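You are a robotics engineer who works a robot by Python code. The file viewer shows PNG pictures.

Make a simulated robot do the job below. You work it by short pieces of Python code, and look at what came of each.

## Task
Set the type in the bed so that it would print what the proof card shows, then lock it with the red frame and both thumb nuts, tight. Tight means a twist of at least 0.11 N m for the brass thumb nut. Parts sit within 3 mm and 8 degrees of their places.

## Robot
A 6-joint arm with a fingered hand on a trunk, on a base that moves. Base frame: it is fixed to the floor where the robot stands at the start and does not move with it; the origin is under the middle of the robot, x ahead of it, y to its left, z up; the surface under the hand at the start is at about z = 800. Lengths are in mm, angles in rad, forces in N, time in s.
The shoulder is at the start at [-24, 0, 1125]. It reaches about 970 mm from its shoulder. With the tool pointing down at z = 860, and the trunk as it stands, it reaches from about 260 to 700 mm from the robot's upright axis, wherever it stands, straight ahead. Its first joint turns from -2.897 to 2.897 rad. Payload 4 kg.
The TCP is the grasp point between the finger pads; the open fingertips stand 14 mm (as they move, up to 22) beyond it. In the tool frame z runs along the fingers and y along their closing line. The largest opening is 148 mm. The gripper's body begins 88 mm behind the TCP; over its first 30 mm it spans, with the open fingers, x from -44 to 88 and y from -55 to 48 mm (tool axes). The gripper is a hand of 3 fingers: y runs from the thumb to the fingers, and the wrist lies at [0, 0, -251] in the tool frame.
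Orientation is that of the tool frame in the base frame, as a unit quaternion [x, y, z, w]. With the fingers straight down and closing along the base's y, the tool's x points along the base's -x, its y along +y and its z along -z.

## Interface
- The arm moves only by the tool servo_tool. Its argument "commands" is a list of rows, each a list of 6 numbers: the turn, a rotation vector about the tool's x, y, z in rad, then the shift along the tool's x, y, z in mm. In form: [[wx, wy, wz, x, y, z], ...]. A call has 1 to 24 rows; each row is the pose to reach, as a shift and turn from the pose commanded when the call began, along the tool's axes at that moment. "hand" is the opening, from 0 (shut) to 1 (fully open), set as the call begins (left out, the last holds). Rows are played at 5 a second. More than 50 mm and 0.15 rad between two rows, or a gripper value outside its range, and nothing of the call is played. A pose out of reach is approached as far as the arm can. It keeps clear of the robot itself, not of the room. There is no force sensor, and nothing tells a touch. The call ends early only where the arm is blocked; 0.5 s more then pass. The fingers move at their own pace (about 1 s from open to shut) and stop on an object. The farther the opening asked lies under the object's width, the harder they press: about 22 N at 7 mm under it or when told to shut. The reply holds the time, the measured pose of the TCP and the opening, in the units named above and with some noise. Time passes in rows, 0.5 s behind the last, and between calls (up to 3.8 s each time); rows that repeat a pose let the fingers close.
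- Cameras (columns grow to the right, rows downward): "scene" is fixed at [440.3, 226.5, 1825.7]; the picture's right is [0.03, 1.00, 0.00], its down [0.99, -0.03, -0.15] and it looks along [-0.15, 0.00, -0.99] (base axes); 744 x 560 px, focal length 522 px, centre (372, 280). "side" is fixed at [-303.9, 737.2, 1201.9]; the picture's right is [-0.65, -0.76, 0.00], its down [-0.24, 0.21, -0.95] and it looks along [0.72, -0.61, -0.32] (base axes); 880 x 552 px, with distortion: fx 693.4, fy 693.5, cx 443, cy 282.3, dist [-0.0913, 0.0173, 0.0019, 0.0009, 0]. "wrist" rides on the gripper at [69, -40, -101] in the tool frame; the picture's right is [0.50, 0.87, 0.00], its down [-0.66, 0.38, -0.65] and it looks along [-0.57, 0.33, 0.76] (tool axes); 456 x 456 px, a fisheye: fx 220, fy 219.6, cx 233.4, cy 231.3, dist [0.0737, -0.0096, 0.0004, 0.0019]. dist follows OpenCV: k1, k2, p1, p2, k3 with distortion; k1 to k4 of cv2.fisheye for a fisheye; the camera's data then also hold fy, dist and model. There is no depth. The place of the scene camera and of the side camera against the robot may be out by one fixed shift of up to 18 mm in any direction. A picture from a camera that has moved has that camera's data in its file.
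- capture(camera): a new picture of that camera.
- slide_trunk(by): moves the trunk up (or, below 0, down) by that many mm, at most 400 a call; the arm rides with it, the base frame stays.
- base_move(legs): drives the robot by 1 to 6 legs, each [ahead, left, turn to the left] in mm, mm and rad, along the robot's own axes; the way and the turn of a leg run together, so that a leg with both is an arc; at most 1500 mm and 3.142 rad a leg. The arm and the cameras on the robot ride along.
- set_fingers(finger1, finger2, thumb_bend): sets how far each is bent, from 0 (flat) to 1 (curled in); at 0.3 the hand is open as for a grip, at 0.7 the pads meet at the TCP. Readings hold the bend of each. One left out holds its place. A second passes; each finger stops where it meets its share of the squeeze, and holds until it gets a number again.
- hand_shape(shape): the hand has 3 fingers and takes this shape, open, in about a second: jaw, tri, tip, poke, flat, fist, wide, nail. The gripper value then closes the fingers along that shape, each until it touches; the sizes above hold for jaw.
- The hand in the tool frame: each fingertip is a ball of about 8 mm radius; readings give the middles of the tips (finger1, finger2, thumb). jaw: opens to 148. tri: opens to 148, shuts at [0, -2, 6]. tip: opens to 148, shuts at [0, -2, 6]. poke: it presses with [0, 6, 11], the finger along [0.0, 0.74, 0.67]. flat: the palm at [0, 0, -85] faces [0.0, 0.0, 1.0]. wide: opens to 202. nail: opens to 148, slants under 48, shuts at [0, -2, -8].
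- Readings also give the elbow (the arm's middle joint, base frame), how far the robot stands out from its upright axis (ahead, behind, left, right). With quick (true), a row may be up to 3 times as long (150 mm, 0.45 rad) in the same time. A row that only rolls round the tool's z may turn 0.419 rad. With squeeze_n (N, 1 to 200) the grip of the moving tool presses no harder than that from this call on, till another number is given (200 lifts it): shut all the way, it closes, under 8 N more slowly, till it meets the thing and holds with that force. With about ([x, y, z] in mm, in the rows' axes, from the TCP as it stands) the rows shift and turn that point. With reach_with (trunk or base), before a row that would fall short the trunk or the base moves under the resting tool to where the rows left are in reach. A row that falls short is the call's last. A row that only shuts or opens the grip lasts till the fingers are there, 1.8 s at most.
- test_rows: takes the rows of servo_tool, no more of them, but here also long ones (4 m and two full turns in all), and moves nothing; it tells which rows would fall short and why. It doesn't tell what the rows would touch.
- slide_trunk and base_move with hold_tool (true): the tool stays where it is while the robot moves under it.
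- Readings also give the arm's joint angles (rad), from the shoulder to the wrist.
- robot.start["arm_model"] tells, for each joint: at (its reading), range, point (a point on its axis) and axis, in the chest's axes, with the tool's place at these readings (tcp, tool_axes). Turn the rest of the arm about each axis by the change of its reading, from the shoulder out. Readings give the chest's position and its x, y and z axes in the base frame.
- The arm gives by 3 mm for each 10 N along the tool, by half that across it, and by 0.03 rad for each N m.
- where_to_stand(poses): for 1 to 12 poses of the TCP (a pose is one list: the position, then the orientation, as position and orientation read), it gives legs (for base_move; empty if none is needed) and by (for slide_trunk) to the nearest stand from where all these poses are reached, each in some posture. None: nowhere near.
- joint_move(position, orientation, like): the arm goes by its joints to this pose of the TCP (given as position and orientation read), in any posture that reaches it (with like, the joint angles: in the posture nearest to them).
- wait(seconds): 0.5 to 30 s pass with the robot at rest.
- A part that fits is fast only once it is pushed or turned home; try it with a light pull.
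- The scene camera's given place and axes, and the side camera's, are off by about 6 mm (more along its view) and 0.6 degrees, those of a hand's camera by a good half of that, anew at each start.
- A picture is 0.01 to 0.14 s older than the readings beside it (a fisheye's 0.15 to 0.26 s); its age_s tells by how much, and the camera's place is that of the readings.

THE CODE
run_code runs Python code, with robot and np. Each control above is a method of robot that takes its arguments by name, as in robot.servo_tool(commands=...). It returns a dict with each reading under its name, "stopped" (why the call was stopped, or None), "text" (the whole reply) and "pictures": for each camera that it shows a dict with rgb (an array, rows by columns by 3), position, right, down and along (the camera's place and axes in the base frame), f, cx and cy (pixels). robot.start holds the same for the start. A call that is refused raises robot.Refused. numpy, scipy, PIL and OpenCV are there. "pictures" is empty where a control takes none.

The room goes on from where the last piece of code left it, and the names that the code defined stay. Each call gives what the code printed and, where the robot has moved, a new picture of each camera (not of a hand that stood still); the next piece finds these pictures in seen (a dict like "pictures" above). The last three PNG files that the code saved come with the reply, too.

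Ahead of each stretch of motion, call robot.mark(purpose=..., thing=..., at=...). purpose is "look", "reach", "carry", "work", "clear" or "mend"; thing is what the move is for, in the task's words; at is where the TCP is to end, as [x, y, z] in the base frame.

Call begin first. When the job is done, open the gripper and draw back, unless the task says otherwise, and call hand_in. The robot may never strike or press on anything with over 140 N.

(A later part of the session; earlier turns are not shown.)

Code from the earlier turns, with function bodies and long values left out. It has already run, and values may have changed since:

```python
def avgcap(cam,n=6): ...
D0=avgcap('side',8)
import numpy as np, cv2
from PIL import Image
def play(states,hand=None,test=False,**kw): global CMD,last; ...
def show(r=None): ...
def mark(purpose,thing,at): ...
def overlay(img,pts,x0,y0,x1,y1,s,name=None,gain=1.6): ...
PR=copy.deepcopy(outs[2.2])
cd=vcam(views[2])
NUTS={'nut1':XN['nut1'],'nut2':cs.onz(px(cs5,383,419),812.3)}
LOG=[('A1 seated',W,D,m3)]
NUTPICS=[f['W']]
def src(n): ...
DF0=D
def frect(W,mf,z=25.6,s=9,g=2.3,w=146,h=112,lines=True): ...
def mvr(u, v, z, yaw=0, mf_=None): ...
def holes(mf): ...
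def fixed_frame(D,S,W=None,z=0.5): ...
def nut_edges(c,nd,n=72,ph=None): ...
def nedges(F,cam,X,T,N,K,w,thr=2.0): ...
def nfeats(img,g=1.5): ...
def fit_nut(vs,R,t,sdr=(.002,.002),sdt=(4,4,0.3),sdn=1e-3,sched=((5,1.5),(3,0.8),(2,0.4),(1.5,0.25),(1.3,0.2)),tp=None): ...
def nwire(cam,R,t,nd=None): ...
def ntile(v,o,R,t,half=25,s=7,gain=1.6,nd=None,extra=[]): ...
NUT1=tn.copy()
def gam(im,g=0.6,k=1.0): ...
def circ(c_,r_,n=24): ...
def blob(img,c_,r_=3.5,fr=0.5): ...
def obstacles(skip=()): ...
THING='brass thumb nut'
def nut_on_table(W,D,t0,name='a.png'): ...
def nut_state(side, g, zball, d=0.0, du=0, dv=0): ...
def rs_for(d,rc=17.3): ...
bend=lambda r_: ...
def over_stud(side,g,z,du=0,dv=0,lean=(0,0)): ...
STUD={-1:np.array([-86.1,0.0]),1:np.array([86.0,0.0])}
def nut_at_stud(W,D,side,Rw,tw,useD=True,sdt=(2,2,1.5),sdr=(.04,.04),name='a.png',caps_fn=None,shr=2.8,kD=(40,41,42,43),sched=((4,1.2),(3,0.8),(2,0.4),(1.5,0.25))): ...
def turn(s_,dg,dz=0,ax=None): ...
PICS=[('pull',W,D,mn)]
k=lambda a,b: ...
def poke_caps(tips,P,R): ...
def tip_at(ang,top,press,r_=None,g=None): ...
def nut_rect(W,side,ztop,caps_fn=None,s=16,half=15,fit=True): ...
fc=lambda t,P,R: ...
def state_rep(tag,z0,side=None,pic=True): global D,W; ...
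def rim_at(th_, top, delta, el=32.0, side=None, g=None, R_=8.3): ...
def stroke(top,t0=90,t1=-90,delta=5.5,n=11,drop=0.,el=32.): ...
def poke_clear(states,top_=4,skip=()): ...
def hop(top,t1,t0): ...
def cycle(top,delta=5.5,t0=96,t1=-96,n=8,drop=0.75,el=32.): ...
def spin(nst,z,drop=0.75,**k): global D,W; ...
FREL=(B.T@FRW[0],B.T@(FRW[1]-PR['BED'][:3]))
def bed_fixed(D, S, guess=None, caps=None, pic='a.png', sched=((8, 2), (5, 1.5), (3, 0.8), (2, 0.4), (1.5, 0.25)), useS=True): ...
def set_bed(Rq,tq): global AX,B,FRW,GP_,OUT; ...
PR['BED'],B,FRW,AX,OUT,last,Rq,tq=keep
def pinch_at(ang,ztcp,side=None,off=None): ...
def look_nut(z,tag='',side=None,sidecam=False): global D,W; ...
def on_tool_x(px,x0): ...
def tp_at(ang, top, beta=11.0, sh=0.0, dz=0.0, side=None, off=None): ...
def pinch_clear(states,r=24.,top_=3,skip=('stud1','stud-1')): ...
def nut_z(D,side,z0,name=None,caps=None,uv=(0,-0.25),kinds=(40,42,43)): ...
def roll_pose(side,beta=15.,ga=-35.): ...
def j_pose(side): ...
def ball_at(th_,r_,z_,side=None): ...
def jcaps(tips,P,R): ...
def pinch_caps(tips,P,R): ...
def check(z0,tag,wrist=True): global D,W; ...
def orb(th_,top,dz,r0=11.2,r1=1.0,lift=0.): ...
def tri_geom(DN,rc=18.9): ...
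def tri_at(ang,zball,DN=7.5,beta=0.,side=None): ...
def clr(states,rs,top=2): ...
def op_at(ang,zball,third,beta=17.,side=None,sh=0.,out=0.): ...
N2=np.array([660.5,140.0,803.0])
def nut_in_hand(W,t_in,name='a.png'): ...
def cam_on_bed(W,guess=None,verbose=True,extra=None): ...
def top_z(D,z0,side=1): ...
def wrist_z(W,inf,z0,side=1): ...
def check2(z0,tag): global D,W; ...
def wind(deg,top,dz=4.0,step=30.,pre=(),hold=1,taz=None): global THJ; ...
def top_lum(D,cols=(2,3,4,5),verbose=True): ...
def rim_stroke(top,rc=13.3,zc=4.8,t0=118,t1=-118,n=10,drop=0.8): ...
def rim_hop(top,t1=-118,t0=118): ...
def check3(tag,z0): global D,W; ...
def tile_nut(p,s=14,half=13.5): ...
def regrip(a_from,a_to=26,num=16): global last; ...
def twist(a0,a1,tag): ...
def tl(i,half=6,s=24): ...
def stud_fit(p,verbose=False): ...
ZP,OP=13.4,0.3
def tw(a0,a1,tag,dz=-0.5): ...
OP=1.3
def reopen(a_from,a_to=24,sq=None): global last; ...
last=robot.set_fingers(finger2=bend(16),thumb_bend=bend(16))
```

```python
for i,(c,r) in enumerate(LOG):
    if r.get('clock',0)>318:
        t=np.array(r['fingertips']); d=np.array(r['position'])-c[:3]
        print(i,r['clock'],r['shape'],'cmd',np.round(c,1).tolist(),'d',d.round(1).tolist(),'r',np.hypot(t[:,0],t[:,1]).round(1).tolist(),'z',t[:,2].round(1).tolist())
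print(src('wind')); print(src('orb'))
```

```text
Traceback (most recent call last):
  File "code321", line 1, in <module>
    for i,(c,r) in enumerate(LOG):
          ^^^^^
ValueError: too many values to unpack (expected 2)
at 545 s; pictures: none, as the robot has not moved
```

```python
for i,e in enumerate(LOG):
    if len(e)!=2 or not isinstance(e[1],dict): continue
    c,r=e
    if r.get('clock',0)>330:
        t=np.array(r['fingertips']); d=np.array(r['position'])-c[:3]
        print(i,r['clock'],r['shape'],np.round(c[:4],1).tolist(),'d',d.round(1).tolist(),'r',np.hypot(t[:,0],t[:,1]).round(1).tolist(),'z',t[:,2].round(1).tolist())
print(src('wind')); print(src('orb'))
```

```text
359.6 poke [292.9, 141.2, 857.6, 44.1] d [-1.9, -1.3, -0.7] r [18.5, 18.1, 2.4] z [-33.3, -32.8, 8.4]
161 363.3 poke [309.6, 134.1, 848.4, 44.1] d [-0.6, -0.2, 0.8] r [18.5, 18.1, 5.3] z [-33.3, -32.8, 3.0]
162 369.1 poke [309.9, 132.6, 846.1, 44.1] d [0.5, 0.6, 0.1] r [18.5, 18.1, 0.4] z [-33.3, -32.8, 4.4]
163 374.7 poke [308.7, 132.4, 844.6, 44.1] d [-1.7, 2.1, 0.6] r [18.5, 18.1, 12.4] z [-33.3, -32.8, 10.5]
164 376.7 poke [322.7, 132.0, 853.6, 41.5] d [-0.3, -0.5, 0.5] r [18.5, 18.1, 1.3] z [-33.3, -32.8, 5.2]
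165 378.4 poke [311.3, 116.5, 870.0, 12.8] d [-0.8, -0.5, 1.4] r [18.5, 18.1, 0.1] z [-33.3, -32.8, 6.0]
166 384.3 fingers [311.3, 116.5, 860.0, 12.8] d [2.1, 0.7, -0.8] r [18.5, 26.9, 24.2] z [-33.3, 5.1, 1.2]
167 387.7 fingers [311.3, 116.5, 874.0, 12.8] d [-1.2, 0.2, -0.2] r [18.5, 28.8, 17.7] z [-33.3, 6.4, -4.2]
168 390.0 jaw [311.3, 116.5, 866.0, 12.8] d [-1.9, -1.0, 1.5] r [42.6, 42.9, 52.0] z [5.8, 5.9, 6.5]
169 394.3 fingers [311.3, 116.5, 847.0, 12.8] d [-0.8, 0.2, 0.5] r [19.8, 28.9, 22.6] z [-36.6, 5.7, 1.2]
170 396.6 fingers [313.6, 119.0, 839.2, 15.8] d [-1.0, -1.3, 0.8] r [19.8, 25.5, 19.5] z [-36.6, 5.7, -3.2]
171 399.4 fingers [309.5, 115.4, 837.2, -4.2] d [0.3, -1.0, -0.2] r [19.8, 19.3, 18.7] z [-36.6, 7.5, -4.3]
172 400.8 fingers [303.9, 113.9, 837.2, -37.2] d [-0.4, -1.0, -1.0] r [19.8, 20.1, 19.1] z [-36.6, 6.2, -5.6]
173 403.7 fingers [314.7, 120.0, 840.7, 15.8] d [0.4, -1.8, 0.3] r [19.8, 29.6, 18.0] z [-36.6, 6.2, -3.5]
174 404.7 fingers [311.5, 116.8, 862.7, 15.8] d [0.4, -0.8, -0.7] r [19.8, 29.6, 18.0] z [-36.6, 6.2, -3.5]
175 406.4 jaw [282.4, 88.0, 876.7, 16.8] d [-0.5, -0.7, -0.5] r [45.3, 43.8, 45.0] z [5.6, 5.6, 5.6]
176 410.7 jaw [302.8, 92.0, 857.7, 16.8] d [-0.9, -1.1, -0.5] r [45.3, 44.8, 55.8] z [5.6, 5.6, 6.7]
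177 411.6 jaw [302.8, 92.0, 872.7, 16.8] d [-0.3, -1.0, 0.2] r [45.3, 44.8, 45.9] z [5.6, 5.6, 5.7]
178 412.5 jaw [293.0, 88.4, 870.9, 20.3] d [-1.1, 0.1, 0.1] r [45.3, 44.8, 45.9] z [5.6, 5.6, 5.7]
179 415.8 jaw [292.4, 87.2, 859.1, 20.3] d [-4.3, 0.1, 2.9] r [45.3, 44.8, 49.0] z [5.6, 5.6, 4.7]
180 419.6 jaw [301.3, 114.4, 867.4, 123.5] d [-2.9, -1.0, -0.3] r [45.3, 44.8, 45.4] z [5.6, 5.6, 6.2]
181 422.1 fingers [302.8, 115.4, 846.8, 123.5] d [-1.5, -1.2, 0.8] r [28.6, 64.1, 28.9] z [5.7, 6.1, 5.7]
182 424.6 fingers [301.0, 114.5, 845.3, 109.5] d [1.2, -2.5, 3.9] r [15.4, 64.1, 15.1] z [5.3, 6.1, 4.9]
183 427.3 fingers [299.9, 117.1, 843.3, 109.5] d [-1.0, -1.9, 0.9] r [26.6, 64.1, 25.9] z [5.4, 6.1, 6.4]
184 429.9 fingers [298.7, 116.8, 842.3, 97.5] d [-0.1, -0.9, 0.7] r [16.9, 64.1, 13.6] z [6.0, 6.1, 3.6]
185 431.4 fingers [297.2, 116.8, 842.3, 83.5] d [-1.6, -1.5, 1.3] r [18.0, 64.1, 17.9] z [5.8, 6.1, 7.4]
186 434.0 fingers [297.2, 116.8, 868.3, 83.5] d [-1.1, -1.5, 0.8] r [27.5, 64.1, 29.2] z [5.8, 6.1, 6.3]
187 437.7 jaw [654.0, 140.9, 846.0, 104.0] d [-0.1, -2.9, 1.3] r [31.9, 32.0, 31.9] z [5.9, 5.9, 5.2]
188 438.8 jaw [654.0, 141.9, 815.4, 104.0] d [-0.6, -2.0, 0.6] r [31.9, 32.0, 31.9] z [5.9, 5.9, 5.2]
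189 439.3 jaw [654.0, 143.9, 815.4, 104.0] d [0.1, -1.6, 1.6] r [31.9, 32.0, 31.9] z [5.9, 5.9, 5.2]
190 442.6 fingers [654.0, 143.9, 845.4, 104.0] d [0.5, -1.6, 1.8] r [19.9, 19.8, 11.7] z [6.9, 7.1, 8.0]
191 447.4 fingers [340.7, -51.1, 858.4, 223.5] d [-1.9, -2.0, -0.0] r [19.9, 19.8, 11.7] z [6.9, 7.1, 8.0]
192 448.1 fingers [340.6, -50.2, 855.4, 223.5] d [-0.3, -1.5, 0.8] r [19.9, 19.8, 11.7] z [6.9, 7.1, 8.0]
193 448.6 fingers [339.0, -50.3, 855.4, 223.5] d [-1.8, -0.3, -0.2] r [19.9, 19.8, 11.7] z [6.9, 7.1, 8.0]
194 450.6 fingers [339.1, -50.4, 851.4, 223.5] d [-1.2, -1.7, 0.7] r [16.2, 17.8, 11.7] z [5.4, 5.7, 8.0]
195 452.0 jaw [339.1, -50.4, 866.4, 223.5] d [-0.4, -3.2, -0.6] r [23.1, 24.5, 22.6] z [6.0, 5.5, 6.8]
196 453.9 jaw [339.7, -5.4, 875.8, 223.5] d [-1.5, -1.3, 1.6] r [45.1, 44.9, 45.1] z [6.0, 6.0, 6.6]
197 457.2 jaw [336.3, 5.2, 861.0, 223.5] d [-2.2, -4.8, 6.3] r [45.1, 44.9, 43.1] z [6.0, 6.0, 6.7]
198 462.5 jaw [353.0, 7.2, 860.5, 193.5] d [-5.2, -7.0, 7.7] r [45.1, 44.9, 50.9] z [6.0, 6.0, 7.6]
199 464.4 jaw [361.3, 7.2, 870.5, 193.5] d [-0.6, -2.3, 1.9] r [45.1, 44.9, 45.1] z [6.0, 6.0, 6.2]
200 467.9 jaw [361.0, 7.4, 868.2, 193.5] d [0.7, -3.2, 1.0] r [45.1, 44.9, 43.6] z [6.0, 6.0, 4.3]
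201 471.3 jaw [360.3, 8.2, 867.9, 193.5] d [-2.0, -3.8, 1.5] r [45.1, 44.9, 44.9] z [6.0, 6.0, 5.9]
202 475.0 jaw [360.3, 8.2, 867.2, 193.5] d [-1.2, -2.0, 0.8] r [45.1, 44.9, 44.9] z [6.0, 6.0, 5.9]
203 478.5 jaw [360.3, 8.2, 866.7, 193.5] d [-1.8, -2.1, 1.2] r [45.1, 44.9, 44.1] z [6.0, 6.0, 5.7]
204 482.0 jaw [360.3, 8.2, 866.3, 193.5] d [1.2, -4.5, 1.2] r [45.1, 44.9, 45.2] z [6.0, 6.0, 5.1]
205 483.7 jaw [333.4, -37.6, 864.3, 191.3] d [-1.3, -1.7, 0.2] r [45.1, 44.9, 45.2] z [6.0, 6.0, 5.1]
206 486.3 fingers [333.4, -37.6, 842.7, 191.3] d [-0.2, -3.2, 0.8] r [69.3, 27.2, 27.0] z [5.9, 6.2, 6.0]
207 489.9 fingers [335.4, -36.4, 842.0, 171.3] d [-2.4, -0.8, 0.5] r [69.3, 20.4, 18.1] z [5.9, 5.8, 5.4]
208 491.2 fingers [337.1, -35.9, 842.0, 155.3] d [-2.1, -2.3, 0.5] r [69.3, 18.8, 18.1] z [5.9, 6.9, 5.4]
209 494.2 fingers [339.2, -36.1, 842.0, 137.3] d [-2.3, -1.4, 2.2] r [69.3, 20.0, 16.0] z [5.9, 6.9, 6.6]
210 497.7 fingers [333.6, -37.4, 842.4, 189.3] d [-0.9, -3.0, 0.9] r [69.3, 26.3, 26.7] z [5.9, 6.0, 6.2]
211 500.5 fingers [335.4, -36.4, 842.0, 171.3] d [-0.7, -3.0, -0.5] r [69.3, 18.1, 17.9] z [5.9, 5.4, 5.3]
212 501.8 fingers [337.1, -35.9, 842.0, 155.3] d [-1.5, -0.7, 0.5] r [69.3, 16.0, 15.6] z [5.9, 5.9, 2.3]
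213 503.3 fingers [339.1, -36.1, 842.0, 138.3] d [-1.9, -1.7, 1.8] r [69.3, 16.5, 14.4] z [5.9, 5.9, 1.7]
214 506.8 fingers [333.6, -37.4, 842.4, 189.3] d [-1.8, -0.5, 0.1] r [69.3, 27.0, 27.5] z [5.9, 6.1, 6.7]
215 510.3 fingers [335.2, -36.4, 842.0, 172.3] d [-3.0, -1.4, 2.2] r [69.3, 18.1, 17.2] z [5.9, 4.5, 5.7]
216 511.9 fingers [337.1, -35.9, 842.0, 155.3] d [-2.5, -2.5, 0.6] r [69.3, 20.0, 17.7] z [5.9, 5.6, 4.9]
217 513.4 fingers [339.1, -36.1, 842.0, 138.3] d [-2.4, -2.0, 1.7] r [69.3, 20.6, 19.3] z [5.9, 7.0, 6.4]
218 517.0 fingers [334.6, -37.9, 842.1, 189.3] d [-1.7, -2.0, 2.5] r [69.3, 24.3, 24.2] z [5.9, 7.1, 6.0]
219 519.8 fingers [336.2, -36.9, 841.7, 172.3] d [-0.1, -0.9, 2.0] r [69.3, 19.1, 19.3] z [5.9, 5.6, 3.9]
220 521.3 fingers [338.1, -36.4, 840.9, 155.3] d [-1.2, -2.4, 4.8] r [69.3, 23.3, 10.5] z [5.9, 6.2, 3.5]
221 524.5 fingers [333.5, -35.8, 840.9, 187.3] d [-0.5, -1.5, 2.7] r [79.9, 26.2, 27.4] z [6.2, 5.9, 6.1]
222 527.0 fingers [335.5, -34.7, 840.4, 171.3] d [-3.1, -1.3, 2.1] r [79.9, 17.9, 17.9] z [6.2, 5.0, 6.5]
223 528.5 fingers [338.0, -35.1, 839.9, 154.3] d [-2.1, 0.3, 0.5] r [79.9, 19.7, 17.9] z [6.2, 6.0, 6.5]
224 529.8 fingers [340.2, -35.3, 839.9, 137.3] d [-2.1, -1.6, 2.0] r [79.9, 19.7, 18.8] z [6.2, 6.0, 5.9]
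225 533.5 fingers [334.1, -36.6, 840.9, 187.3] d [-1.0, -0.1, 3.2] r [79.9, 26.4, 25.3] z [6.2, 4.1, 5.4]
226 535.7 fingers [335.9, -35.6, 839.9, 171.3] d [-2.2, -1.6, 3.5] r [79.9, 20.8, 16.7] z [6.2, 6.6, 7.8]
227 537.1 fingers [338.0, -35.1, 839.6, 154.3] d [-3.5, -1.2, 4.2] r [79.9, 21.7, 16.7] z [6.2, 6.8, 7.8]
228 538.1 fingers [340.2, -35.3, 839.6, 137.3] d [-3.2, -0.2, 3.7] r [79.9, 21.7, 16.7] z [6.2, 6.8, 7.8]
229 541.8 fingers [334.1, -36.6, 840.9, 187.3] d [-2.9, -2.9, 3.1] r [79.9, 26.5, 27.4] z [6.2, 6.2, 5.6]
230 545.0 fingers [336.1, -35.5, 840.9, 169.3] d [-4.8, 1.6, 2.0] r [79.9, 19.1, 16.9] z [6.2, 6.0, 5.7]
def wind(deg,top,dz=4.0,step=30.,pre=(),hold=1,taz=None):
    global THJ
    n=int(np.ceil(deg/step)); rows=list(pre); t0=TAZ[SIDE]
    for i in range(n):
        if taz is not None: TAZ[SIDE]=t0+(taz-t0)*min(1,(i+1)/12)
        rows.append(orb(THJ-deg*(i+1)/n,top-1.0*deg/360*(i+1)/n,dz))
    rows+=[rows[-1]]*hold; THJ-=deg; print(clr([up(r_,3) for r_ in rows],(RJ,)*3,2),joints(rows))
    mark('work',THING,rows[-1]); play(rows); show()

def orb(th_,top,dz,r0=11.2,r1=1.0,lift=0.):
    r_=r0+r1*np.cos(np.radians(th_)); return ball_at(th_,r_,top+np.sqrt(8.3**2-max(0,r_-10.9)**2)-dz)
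at 545 s; pictures: none, as the robot has not moved
```

```python
print({k:np.round(v,2).tolist() for k,v in PR.items() if not isinstance(v,(dict,tuple,list)) and len(k)>1})
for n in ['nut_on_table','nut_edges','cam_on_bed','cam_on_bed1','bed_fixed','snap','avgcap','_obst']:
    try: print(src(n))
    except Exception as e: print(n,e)
print([(i,p[0],len(p)) for i,p in enumerate(PICS[:9])])
def isimg(v): return isinstance(v,dict) and 'rgb' in v
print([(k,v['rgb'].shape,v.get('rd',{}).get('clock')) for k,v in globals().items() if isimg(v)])
```

```text
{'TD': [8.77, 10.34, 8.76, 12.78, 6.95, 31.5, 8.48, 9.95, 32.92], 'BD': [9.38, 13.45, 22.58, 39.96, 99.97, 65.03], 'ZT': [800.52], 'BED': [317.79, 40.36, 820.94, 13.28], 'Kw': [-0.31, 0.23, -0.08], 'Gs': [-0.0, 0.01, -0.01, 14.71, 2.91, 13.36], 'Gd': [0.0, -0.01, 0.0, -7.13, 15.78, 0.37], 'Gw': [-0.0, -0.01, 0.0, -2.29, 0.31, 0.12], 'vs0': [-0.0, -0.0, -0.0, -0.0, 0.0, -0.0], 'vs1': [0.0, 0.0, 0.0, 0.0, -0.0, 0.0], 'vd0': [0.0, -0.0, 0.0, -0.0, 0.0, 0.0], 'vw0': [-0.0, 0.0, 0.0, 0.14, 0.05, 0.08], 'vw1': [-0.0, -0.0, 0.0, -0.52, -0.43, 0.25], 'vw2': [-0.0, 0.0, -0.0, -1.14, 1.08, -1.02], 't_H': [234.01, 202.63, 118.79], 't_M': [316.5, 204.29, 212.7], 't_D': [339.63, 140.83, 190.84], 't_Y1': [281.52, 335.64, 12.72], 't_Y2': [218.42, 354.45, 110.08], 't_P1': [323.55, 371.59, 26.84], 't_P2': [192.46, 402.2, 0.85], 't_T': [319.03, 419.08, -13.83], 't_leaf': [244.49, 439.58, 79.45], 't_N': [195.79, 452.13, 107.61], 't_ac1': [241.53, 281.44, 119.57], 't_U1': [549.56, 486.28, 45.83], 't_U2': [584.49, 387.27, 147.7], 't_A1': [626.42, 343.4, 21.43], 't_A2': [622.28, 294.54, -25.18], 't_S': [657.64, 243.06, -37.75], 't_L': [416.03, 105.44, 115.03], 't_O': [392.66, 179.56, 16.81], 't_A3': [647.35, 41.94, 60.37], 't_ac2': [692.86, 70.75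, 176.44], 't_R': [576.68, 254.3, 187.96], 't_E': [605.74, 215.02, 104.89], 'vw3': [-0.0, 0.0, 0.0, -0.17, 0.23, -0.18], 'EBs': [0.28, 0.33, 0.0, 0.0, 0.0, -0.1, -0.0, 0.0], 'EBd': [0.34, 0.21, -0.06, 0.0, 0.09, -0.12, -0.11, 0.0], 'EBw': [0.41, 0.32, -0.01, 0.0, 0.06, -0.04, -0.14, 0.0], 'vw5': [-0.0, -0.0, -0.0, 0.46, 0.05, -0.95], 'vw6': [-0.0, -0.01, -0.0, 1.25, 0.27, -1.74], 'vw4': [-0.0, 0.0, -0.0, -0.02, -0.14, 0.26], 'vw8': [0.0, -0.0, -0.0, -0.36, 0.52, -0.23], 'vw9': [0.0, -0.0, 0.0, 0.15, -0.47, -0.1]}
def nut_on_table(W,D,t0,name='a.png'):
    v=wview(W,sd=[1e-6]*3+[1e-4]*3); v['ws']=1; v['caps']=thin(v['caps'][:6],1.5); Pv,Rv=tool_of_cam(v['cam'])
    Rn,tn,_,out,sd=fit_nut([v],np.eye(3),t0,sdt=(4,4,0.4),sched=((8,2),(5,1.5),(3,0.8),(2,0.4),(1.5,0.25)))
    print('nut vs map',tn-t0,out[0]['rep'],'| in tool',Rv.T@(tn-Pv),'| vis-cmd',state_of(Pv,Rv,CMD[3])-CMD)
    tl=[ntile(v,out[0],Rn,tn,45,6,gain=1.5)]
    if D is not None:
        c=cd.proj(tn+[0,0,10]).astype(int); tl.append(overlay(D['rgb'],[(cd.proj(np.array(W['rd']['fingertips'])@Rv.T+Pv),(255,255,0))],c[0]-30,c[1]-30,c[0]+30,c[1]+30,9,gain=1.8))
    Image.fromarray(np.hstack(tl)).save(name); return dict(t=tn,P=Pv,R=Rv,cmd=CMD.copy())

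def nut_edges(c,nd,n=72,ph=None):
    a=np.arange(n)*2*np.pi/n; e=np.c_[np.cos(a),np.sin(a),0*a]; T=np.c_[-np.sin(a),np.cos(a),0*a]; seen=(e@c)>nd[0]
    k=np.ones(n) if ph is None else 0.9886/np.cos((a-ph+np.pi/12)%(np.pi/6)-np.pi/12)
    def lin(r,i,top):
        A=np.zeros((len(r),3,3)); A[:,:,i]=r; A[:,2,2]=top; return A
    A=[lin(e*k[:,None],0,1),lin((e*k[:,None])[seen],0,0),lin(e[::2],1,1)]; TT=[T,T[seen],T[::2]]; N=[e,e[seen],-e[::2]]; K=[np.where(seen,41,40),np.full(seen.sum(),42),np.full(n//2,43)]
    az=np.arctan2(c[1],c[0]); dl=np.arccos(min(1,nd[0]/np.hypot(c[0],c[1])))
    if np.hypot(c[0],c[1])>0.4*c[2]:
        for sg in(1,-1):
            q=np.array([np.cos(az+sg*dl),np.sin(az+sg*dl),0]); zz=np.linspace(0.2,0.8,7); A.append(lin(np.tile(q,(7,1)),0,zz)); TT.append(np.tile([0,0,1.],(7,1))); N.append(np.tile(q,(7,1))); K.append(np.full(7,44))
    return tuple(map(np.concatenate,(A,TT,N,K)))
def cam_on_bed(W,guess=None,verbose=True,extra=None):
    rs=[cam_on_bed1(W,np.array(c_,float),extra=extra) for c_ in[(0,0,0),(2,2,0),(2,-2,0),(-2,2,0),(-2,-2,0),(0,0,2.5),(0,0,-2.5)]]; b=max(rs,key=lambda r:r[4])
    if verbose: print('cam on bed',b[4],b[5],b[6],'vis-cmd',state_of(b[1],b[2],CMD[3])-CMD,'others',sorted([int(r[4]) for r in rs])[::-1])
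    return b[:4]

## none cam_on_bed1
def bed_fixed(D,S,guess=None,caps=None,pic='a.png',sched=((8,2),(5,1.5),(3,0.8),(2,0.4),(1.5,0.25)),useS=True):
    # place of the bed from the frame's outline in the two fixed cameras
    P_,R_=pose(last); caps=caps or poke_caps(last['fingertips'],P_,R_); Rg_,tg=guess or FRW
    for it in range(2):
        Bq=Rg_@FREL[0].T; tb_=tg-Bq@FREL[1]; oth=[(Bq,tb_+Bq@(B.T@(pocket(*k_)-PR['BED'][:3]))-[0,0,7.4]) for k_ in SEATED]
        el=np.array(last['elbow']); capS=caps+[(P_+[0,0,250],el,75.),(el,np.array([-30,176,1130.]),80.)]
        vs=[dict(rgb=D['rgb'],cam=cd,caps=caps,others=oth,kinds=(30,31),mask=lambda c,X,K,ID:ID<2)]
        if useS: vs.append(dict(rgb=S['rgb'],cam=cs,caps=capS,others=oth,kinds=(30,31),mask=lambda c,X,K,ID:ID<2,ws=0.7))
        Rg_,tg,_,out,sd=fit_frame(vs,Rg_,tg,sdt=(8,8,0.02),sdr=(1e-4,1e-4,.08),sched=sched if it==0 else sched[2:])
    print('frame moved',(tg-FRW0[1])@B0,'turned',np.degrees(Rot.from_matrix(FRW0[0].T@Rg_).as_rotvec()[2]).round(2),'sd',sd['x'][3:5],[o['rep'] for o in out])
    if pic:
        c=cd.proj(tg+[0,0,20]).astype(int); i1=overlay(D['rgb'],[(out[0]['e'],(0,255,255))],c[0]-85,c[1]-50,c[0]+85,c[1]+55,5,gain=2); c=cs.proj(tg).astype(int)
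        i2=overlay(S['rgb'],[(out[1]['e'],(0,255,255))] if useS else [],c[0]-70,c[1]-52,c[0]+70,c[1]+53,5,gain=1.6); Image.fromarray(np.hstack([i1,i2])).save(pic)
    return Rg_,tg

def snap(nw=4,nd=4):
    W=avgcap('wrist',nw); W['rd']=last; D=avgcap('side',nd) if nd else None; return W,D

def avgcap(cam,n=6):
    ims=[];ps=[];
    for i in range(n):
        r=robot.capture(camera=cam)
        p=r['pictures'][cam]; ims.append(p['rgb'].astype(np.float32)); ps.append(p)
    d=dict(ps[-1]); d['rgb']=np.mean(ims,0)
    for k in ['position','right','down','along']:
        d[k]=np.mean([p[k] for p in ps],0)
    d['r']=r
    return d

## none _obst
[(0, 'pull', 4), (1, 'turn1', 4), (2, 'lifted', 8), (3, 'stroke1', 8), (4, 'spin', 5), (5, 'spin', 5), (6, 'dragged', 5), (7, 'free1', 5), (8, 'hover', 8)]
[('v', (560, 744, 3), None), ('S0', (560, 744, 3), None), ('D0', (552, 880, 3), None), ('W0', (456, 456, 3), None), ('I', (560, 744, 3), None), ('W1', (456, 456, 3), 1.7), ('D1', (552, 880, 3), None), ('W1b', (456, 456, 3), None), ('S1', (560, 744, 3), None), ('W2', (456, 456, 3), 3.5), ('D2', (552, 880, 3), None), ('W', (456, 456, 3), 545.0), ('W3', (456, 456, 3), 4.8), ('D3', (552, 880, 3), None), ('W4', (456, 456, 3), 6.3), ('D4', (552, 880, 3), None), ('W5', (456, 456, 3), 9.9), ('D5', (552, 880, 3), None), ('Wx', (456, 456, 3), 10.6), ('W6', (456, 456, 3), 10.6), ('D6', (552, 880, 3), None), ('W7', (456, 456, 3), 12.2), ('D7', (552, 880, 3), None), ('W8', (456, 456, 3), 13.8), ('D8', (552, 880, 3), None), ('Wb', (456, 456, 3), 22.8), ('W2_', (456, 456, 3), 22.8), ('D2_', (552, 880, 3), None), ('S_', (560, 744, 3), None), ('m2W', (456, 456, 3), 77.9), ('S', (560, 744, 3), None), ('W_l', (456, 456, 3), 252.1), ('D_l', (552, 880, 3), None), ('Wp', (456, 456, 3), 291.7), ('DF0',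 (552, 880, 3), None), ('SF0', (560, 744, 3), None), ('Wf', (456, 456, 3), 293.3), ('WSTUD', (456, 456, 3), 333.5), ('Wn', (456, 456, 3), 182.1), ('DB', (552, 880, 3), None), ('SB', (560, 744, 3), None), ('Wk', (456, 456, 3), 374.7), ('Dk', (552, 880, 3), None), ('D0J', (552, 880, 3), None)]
at 545 s; pictures: none, as the robot has not moved
```

```python
Dn=avgcap('side',60)
def crop(D,X,hw=22,hh=18,s=13,gain=2.0,pts=()):
    c=cd.proj(np.array(X,float)).astype(int); return overlay(D['rgb'],list(pts),c[0]-hw,c[1]-hh,c[0]+hw,c[1]+hh,s,gain=gain)
ax1=PR['BED'][:3]+B@np.r_[STUD[-1],0]
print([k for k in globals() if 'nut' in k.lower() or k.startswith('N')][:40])
a=crop(Dn,ax1+[0,0,10]); b=crop(Dn,ax1+[0,0,10],pts=[(cd.proj(circ(ax1+[0,0,16.2],11,24)),(0,255,255)),(cd.proj(circ(ax1+[0,0,7],11,24)),(255,255,255)),(cd.proj(circ(ax1+[0,0,4],11,24)),(0,255,0))])
Image.fromarray(np.hstack([a,b])).save('a.png')
Image.fromarray(overlay(DF0['rgb'],[],150,270,640,470,2,gain=1.6)).save('b.png')
```

```text
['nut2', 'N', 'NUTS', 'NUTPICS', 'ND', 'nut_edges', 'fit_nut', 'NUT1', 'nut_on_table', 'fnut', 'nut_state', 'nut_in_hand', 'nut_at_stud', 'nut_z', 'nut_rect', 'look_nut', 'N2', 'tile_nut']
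at 545 s; pictures: a.png, b.png
```

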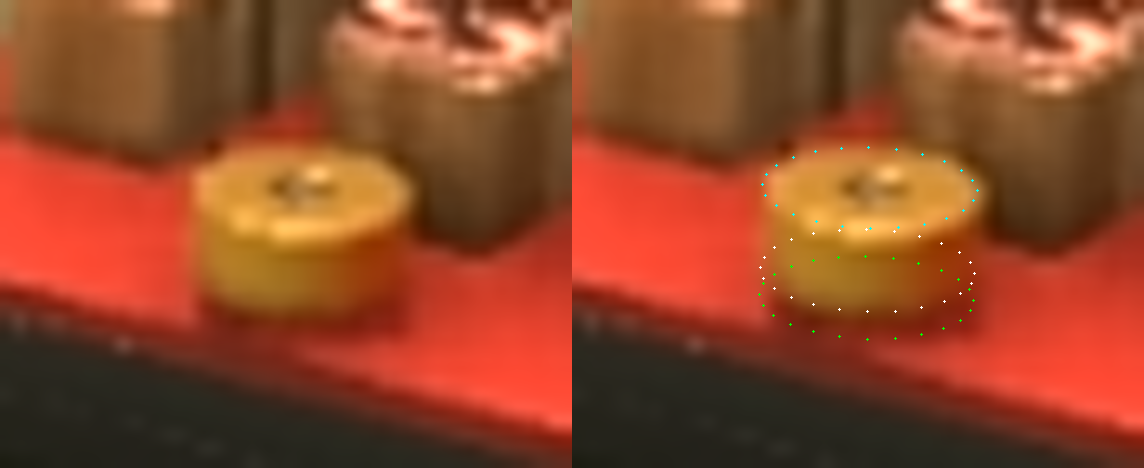

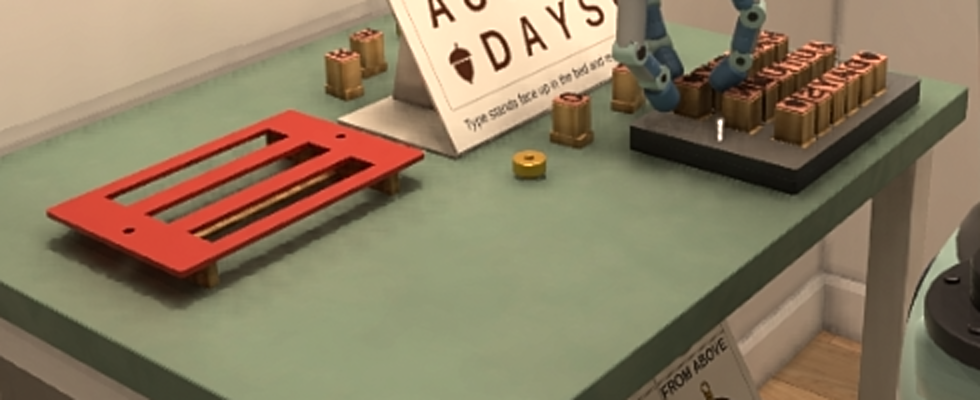

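```python
print(NUTS, type(NUTPICS), len(NUTPICS), NUT1 if not isinstance(NUT1,dict) else list(NUT1), N2 if not isinstance(N2,dict) else N2)
tl_=[]
for Dq in (DF0,D0):
    tl_.append(overlay(Dq['rgb'],[],415-18,352-15,415+18,352+15,15,gain=2.0))
Image.fromarray(np.hstack(tl_)).save('a.png')
try:
    print([(type(p),len(p)) for p in NUTPICS]); 
    for p in NUTPICS: print([type(x).__name__ if not isinstance(x,str) else x for x in p])
except Exception as e: print(e)
print(FREL, FRW[1]-PR['BED'][:3]); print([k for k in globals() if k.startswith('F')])
```

```text
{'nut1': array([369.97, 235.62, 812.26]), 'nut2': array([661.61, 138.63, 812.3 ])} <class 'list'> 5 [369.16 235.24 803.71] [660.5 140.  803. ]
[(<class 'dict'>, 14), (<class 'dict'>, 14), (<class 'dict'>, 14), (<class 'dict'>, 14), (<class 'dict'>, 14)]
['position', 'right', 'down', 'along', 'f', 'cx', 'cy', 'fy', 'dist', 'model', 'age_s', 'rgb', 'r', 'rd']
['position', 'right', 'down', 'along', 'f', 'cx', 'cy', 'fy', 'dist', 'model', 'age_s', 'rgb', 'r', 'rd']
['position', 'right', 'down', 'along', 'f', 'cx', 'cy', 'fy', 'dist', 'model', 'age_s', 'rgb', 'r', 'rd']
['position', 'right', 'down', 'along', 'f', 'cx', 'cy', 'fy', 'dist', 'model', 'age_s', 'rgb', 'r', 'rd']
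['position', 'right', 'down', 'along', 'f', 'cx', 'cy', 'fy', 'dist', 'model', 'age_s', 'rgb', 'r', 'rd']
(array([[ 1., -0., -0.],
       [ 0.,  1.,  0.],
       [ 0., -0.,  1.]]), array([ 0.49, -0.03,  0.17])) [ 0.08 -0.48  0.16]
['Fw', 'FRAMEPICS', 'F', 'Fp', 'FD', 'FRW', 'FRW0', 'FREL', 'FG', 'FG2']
at 545 s; pictures: a.png
```

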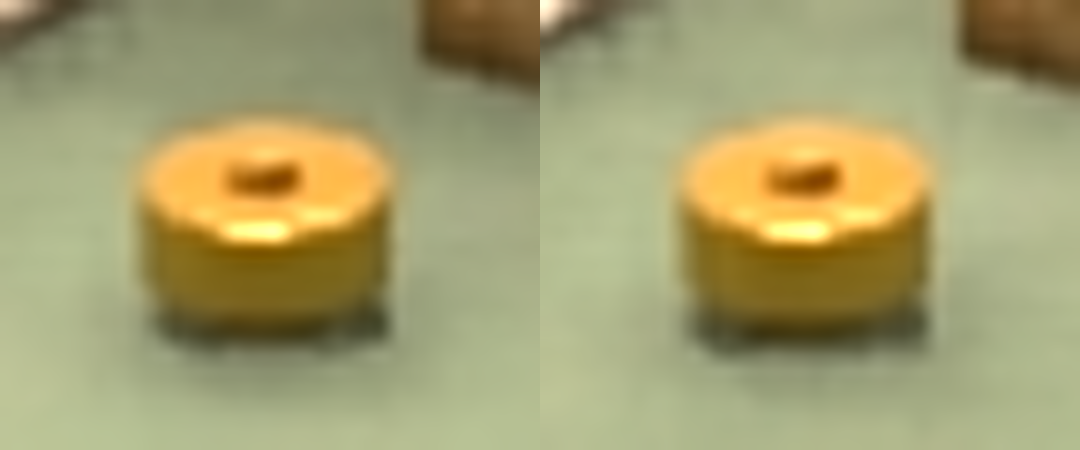

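```python
def tw(a0,a1,tag,dz=-0.5,**kw):
    n=max(3,int(np.ceil(abs(a1-a0)/7.)))
    rows=[op_at(a_,ZP+dz,0,out=OP) for a_ in np.linspace(a0,a1,n+1)[1:]]; rows+=[rows[-1]]*2; play(rows,**kw); show(); return look_nut(6.9,tag)[0]
OP=2.5
print(tw(6,-26,'t7b',dz=-0.3,squeeze_n=20))
```

```text
t 546.9 cmd [339.9  -36.47 840.65 137.28  16.58  -3.74] meas-cmd [-3.   -1.03  3.25 -0.26 -0.2  -0.22] gap 75.1 tips [[69.4, 39.6, 6.2], [-17.1, 10.9, 6.1], [0.3, -18.3, 6.2]] q [0.67, 0.623, 0.0, 1.979, 0.599, 0.653, -1.487] chest [-67.6, 177.3, 1129.6]
cam on bed 759 (73, 0.46) (950, 0.24) vis-cmd [-2.4  -0.17  3.78 -0.79 -0.24 -0.19] others [759, 758, 757, 755, 473, 181, 157]
vertex phase 27.5 deg (n 128, score 0.38 vs worst 0.95) off [0.55 0.11 0.  ]
nut in tool [-10.89  -4.02  13.88] err [-1.76  1.25] | tips r [85.3 16.  18. ] az [155.  62. 242.] z [24.6 -1.2 -1.1]
27.5
at 547 s; pictures: scene, wrist, side, a.png
```

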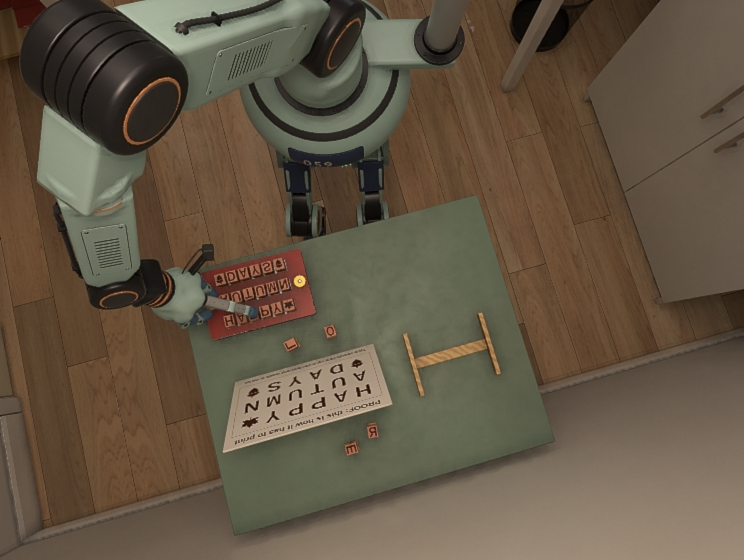

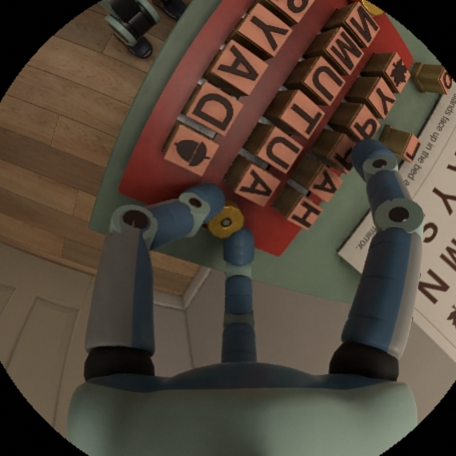

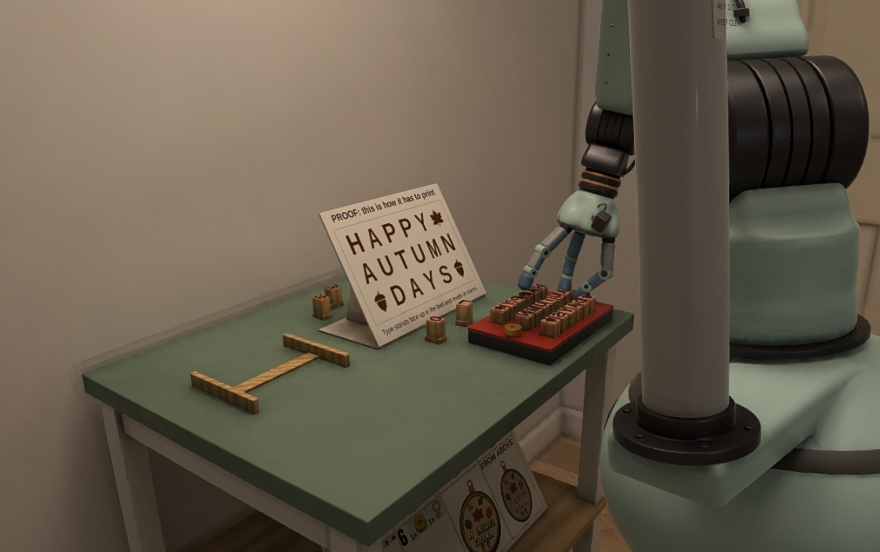

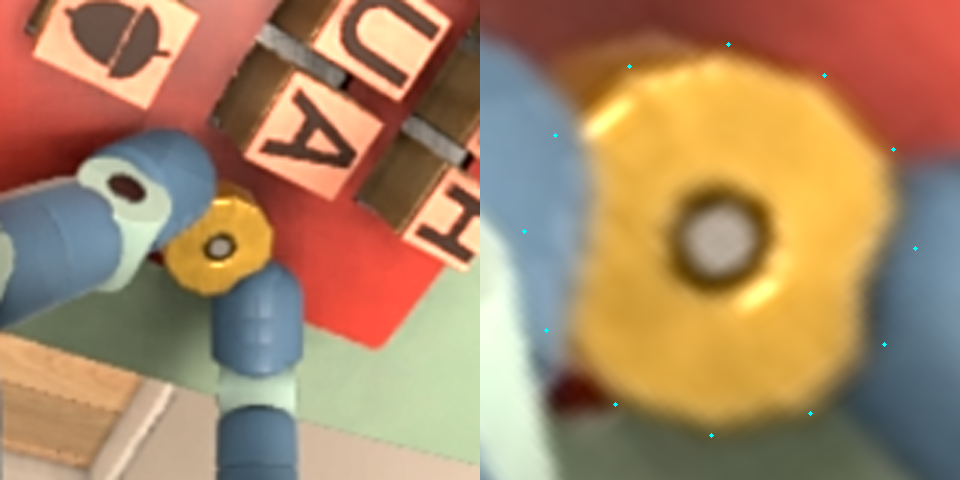

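```python
def cyc(tag,num=16,mid=4):
    global OP,last
    OP=1.6; mark('reach',THING,op_at(24,ZP,0,out=OP)); p0=reopen(-26)
    mark('work',THING,op_at(-26,ZP-0.5,0,out=2.2)); last=robot.set_fingers(finger2=bend(num),thumb_bend=bend(num))
    OP=2.0; p1=tw(24,mid,tag+'a'); OP=2.2; p2=tw(mid,-26,tag+'b'); print('PHASES',p0,p1,p2)
cyc('t8')
```

```text
t 550.7 cmd [334.3  -36.85 840.95 187.28  13.53  10.3 ] meas-cmd [-0.3  -2.65  2.55  0.21 -0.07 -0.43] gap 79.8 tips [[69.4, 39.6, 6.2], [-22.6, 12.7, 5.7], [0.4, -25.0, 4.6]] q [0.581, 0.67, 0.0, 1.841, 0.236, 0.81, -1.955] chest [-66.8, 177.0, 1130.0]
frame moved [ 8.15  0.26 -0.01] turned -0.67 sd [0.25 0.13] [{300: (27, -0.13, 0.18), 301: (13, -0.08, 0.08), 310: (98, -0.0, 0.05), 311: (57, -0.0, 0.08)}]
side z [15.99 15.98 16.53 19.92] median 16.26
cam on bed 658 (14, 1.36) (835, 0.22) vis-cmd [-0.49 -1.84  3.32 -0.45 -0.21 -0.4 ] others [658, 658, 658, 657, 656, 480, 480]
vertex phase 28.5 deg (n 193, score 0.23 vs worst 0.83) off [ 0.05 -0.02 -0.  ]
nut in tool [-9.13 -5.08 14.04] err [0.01 0.2 ] | tips r [84.3 22.7 22.4] az [204. 101. -55.] z [24.1 -2.  -0.7]
wrist z 6.89 sd 0.15 {40: (39, -0.07, 0.19), 41: (33, -0.08, 0.35), 42: (7, 0.02, 0.4)}
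(16.263226306525418, np.float64(6.892904114776343), np.float64(28.5)) protrude 0.13
t 553.3 cmd [336.59 -36.12 840.45 167.28  16.23   5.05] meas-cmd [-2.79 -3.08  2.35 -0.09 -0.1  -0.13] gap 74.5 tips [[69.4, 39.6, 6.2], [-9.0, 11.1, 7.8], [0.3, -16.8, 5.9]] q [0.625, 0.661, 0.0, 1.876, 0.365, 0.771, -1.754] chest [-66.8, 176.1, 1128.6]
cam on bed 706 (62, 0.66) (890, 0.22) vis-cmd [-2.45 -2.88  3.69 -0.21 -0.73 -0.24] others [706, 706, 705, 704, 697, 689, 505]
vertex phase 21.5 deg (n 91, score 0.24 vs worst 0.96) off [0.54 0.25 0.  ]
nut in tool [-9.8  -3.1  14.05] err [-0.66  2.17] | tips r [84.2 13.2 16.9] az [186. 120. -85.] z [23.5 -1.  -0.8]
t 555.1 cmd [339.97 -36.18 840.45 137.28  16.58  -3.74] meas-cmd [-3.17 -2.32  2.75 -0.1   0.06 -0.24] gap 73.2 tips [[69.4, 39.6, 6.2], [-7.2, 12.3, 7.4], [0.0, -15.0, 6.1]] q [0.67, 0.625, 0.0, 1.979, 0.6, 0.654, -1.496] chest [-66.5, 177.3, 1129.7]
cam on bed 710 (87, 0.44) (947, 0.22) vis-cmd [-3.16 -0.29  3.07 -0.48 -0.02  0.12] others [710, 708, 708, 708, 706, 462, 287]
vertex phase 21.0 deg (n 103, score 0.23 vs worst 0.90) off [ 0.38 -0.27 -0.  ]
nut in tool [-10.89  -3.65  12.95] err [-1.75  1.63] | tips r [85.3 15.  15.3] az [155. 101. 238.] z [23.9 -0.7 -1.5]
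PHASES 28.5 21.5 21.0
at 555 s; pictures: scene, wrist, side, b.png, a.png
```

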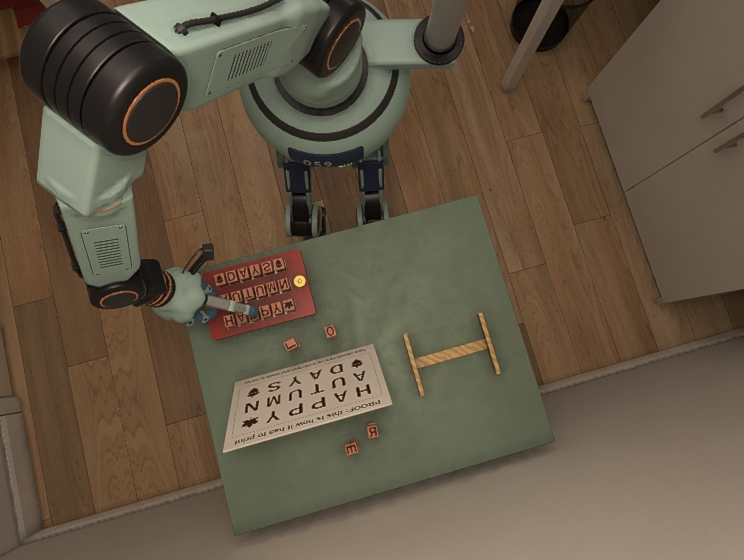

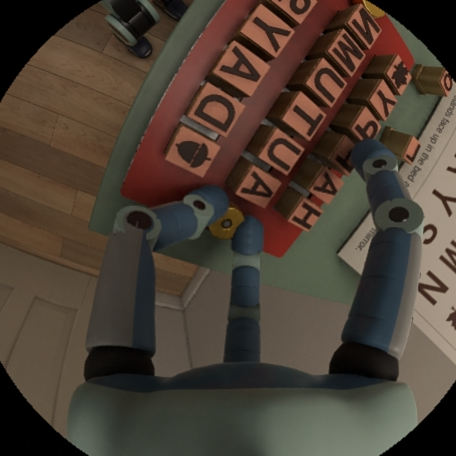

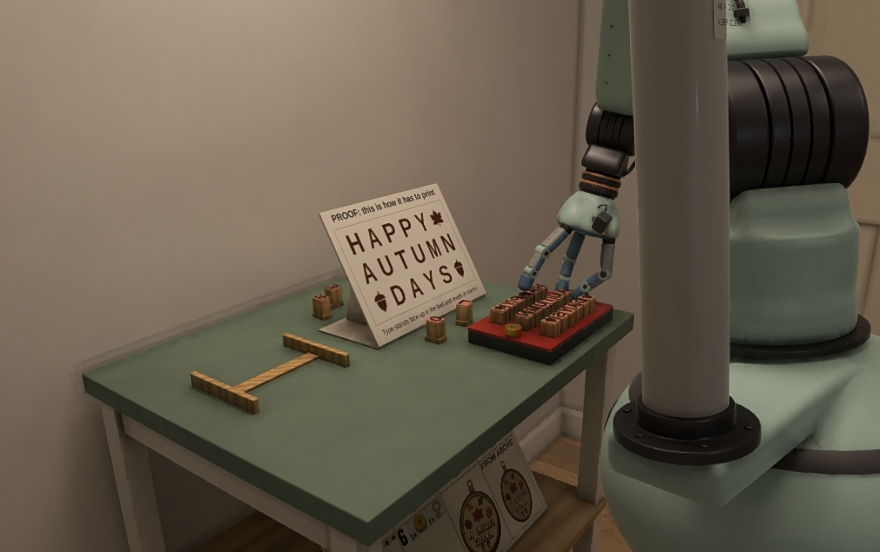

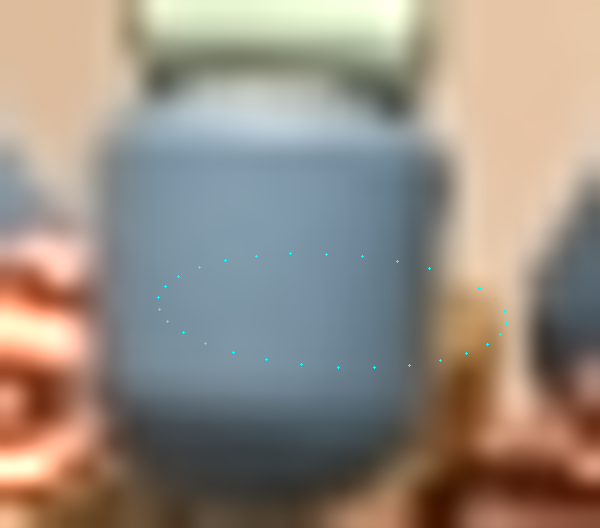

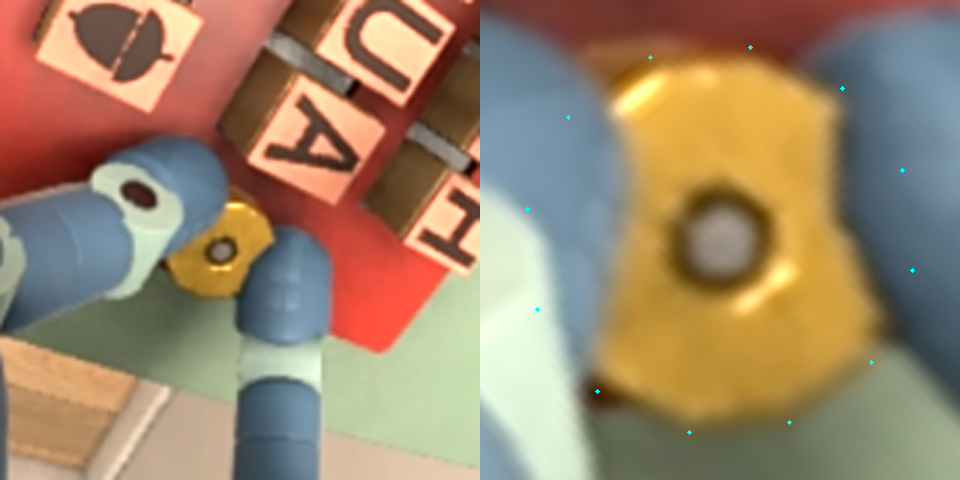

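```python
OP=1.6; mark('reach',THING,op_at(24,ZP,0,out=OP)); p0=reopen(-26)
mark('work',THING,op_at(-26,ZP-0.5,0,out=2.2)); last=robot.set_fingers(finger2=bend(16),thumb_bend=bend(16)); pc=look_nut(6.9,'closed9')[0]
OP=2.0; p1=tw(24,8,'t9a'); OP=2.2; p2=tw(8,-8,'t9b'); print('PHASES',p0,pc,p1,p2)
```

```text
t 558.9 cmd [334.3  -36.85 840.95 187.28  13.53  10.3 ] meas-cmd [-1.   -1.15  1.85 -0.02  0.08 -0.37] gap 78.3 tips [[69.4, 39.6, 6.2], [-17.3, 21.2, 8.6], [0.3, -22.2, 5.9]] q [0.583, 0.672, 0.0, 1.84, 0.237, 0.813, -1.953] chest [-66.1, 177.1, 1129.7]
frame moved [ 8.14  0.3  -0.01] turned -0.65 sd [0.25 0.13] [{300: (27, -0.12, 0.18), 301: (13, -0.07, 0.07), 310: (98, -0.01, 0.06), 311: (57, 0.0, 0.06)}]
side z [15.88 15.86 16.55 19.97] median 16.21
cam on bed 647 (16, 1.3) (817, 0.21) vis-cmd [-1.13 -0.81  3.59 -0.45  0.24 -0.53] others [647, 647, 647, 467, 260, 256, 166]
vertex phase 19.0 deg (n 170, score 0.23 vs worst 0.88) off [ 0.14  0.05 -0.  ]
nut in tool [-10.25  -5.94  13.86] err [-1.12 -0.67] | tips r [85.6 27.6 19.5] az [204. 125. -63.] z [24.8 -1.8 -1.4]
wrist z 6.93 sd 0.16 {40: (39, -0.02, 0.12), 41: (27, -0.09, 0.37)}
(16.21160319025116, np.float64(6.928511973488412), np.float64(19.0)) protrude 0.01
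cam on bed 681 (30, 1.03) (841, 0.23) vis-cmd [-1.1   0.66  2.61 -0.45  0.29 -0.41] others [681, 664, 663, 663, 660, 659, 658]
vertex phase 29.5 deg (n 101, score 0.28 vs worst 0.87) off [ 0.01 -0.02 -0.01]
nut in tool [-10.42  -7.07  12.6 ] err [-1.28 -1.8 ] | tips r [86.6 15.1 16.8] az [203. 112. -68.] z [23.9 -2.6  1. ]
t 561.7 cmd [336.15 -36.27 840.45 171.28  15.84   6.17] meas-cmd [-1.95 -1.03  5.15 -0.24 -0.31  0.16] gap 70.1 tips [[69.4, 39.6, 6.2], [-23.7, -0.4, 6.0], [0.6, -10.3, 3.9]] q [0.613, 0.658, 0.0, 1.869, 0.332, 0.785, -1.777] chest [-67.3, 176.8, 1130.1]
cam on bed 716 (66, 0.85) (907, 0.25) vis-cmd [-3.23 -0.4   7.13 -0.84 -0.6  -0.09] others [716, 715, 714, 508, 277, 153, 101]
vertex phase 1.5 deg (n 50, score 0.31 vs worst 1.00) off [0.54 0.04 0.  ]
nut in tool [-12.87  -4.99  16.55] err [-3.73  0.28] | tips r [86.8 13.6 12.3] az [189.  51. 253.] z [27.2 -1.1  5.6]
t 562.8 cmd [337.97 -36.05 840.45 155.28  16.93   1.57] meas-cmd [-2.87 -1.25  4.15 -0.28 -0.14  0.06] gap 69.5 tips [[69.4, 39.6, 6.2], [-24.7, -8.5, 3.0], [-0.2, -9.0, 3.3]] q [0.642, 0.644, 0.0, 1.913, 0.445, 0.735, -1.63] chest [-67.6, 177.0, 1130.1]
cam on bed 744 (70, 0.76) (937, 0.2) vis-cmd [-3.45  0.09  5.42 -0.18 -0.36  0.32] others [744, 743, 742, 741, 299, 209, 181]
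vertex phase 15.0 deg (n 71, score 0.38 vs worst 0.85) off [ 0.36 -0.07  0.  ]
nut in tool [-12.34  -4.27  14.96] err [-3.21  1.  ] | tips r [86.4 15.9 11. ] az [174.   1. 238.] z [25.8 -1.4  4.4]
PHASES 19.0 29.5 1.5 15.0
at 563 s; pictures: scene, wrist, side, b.png, a.png
```

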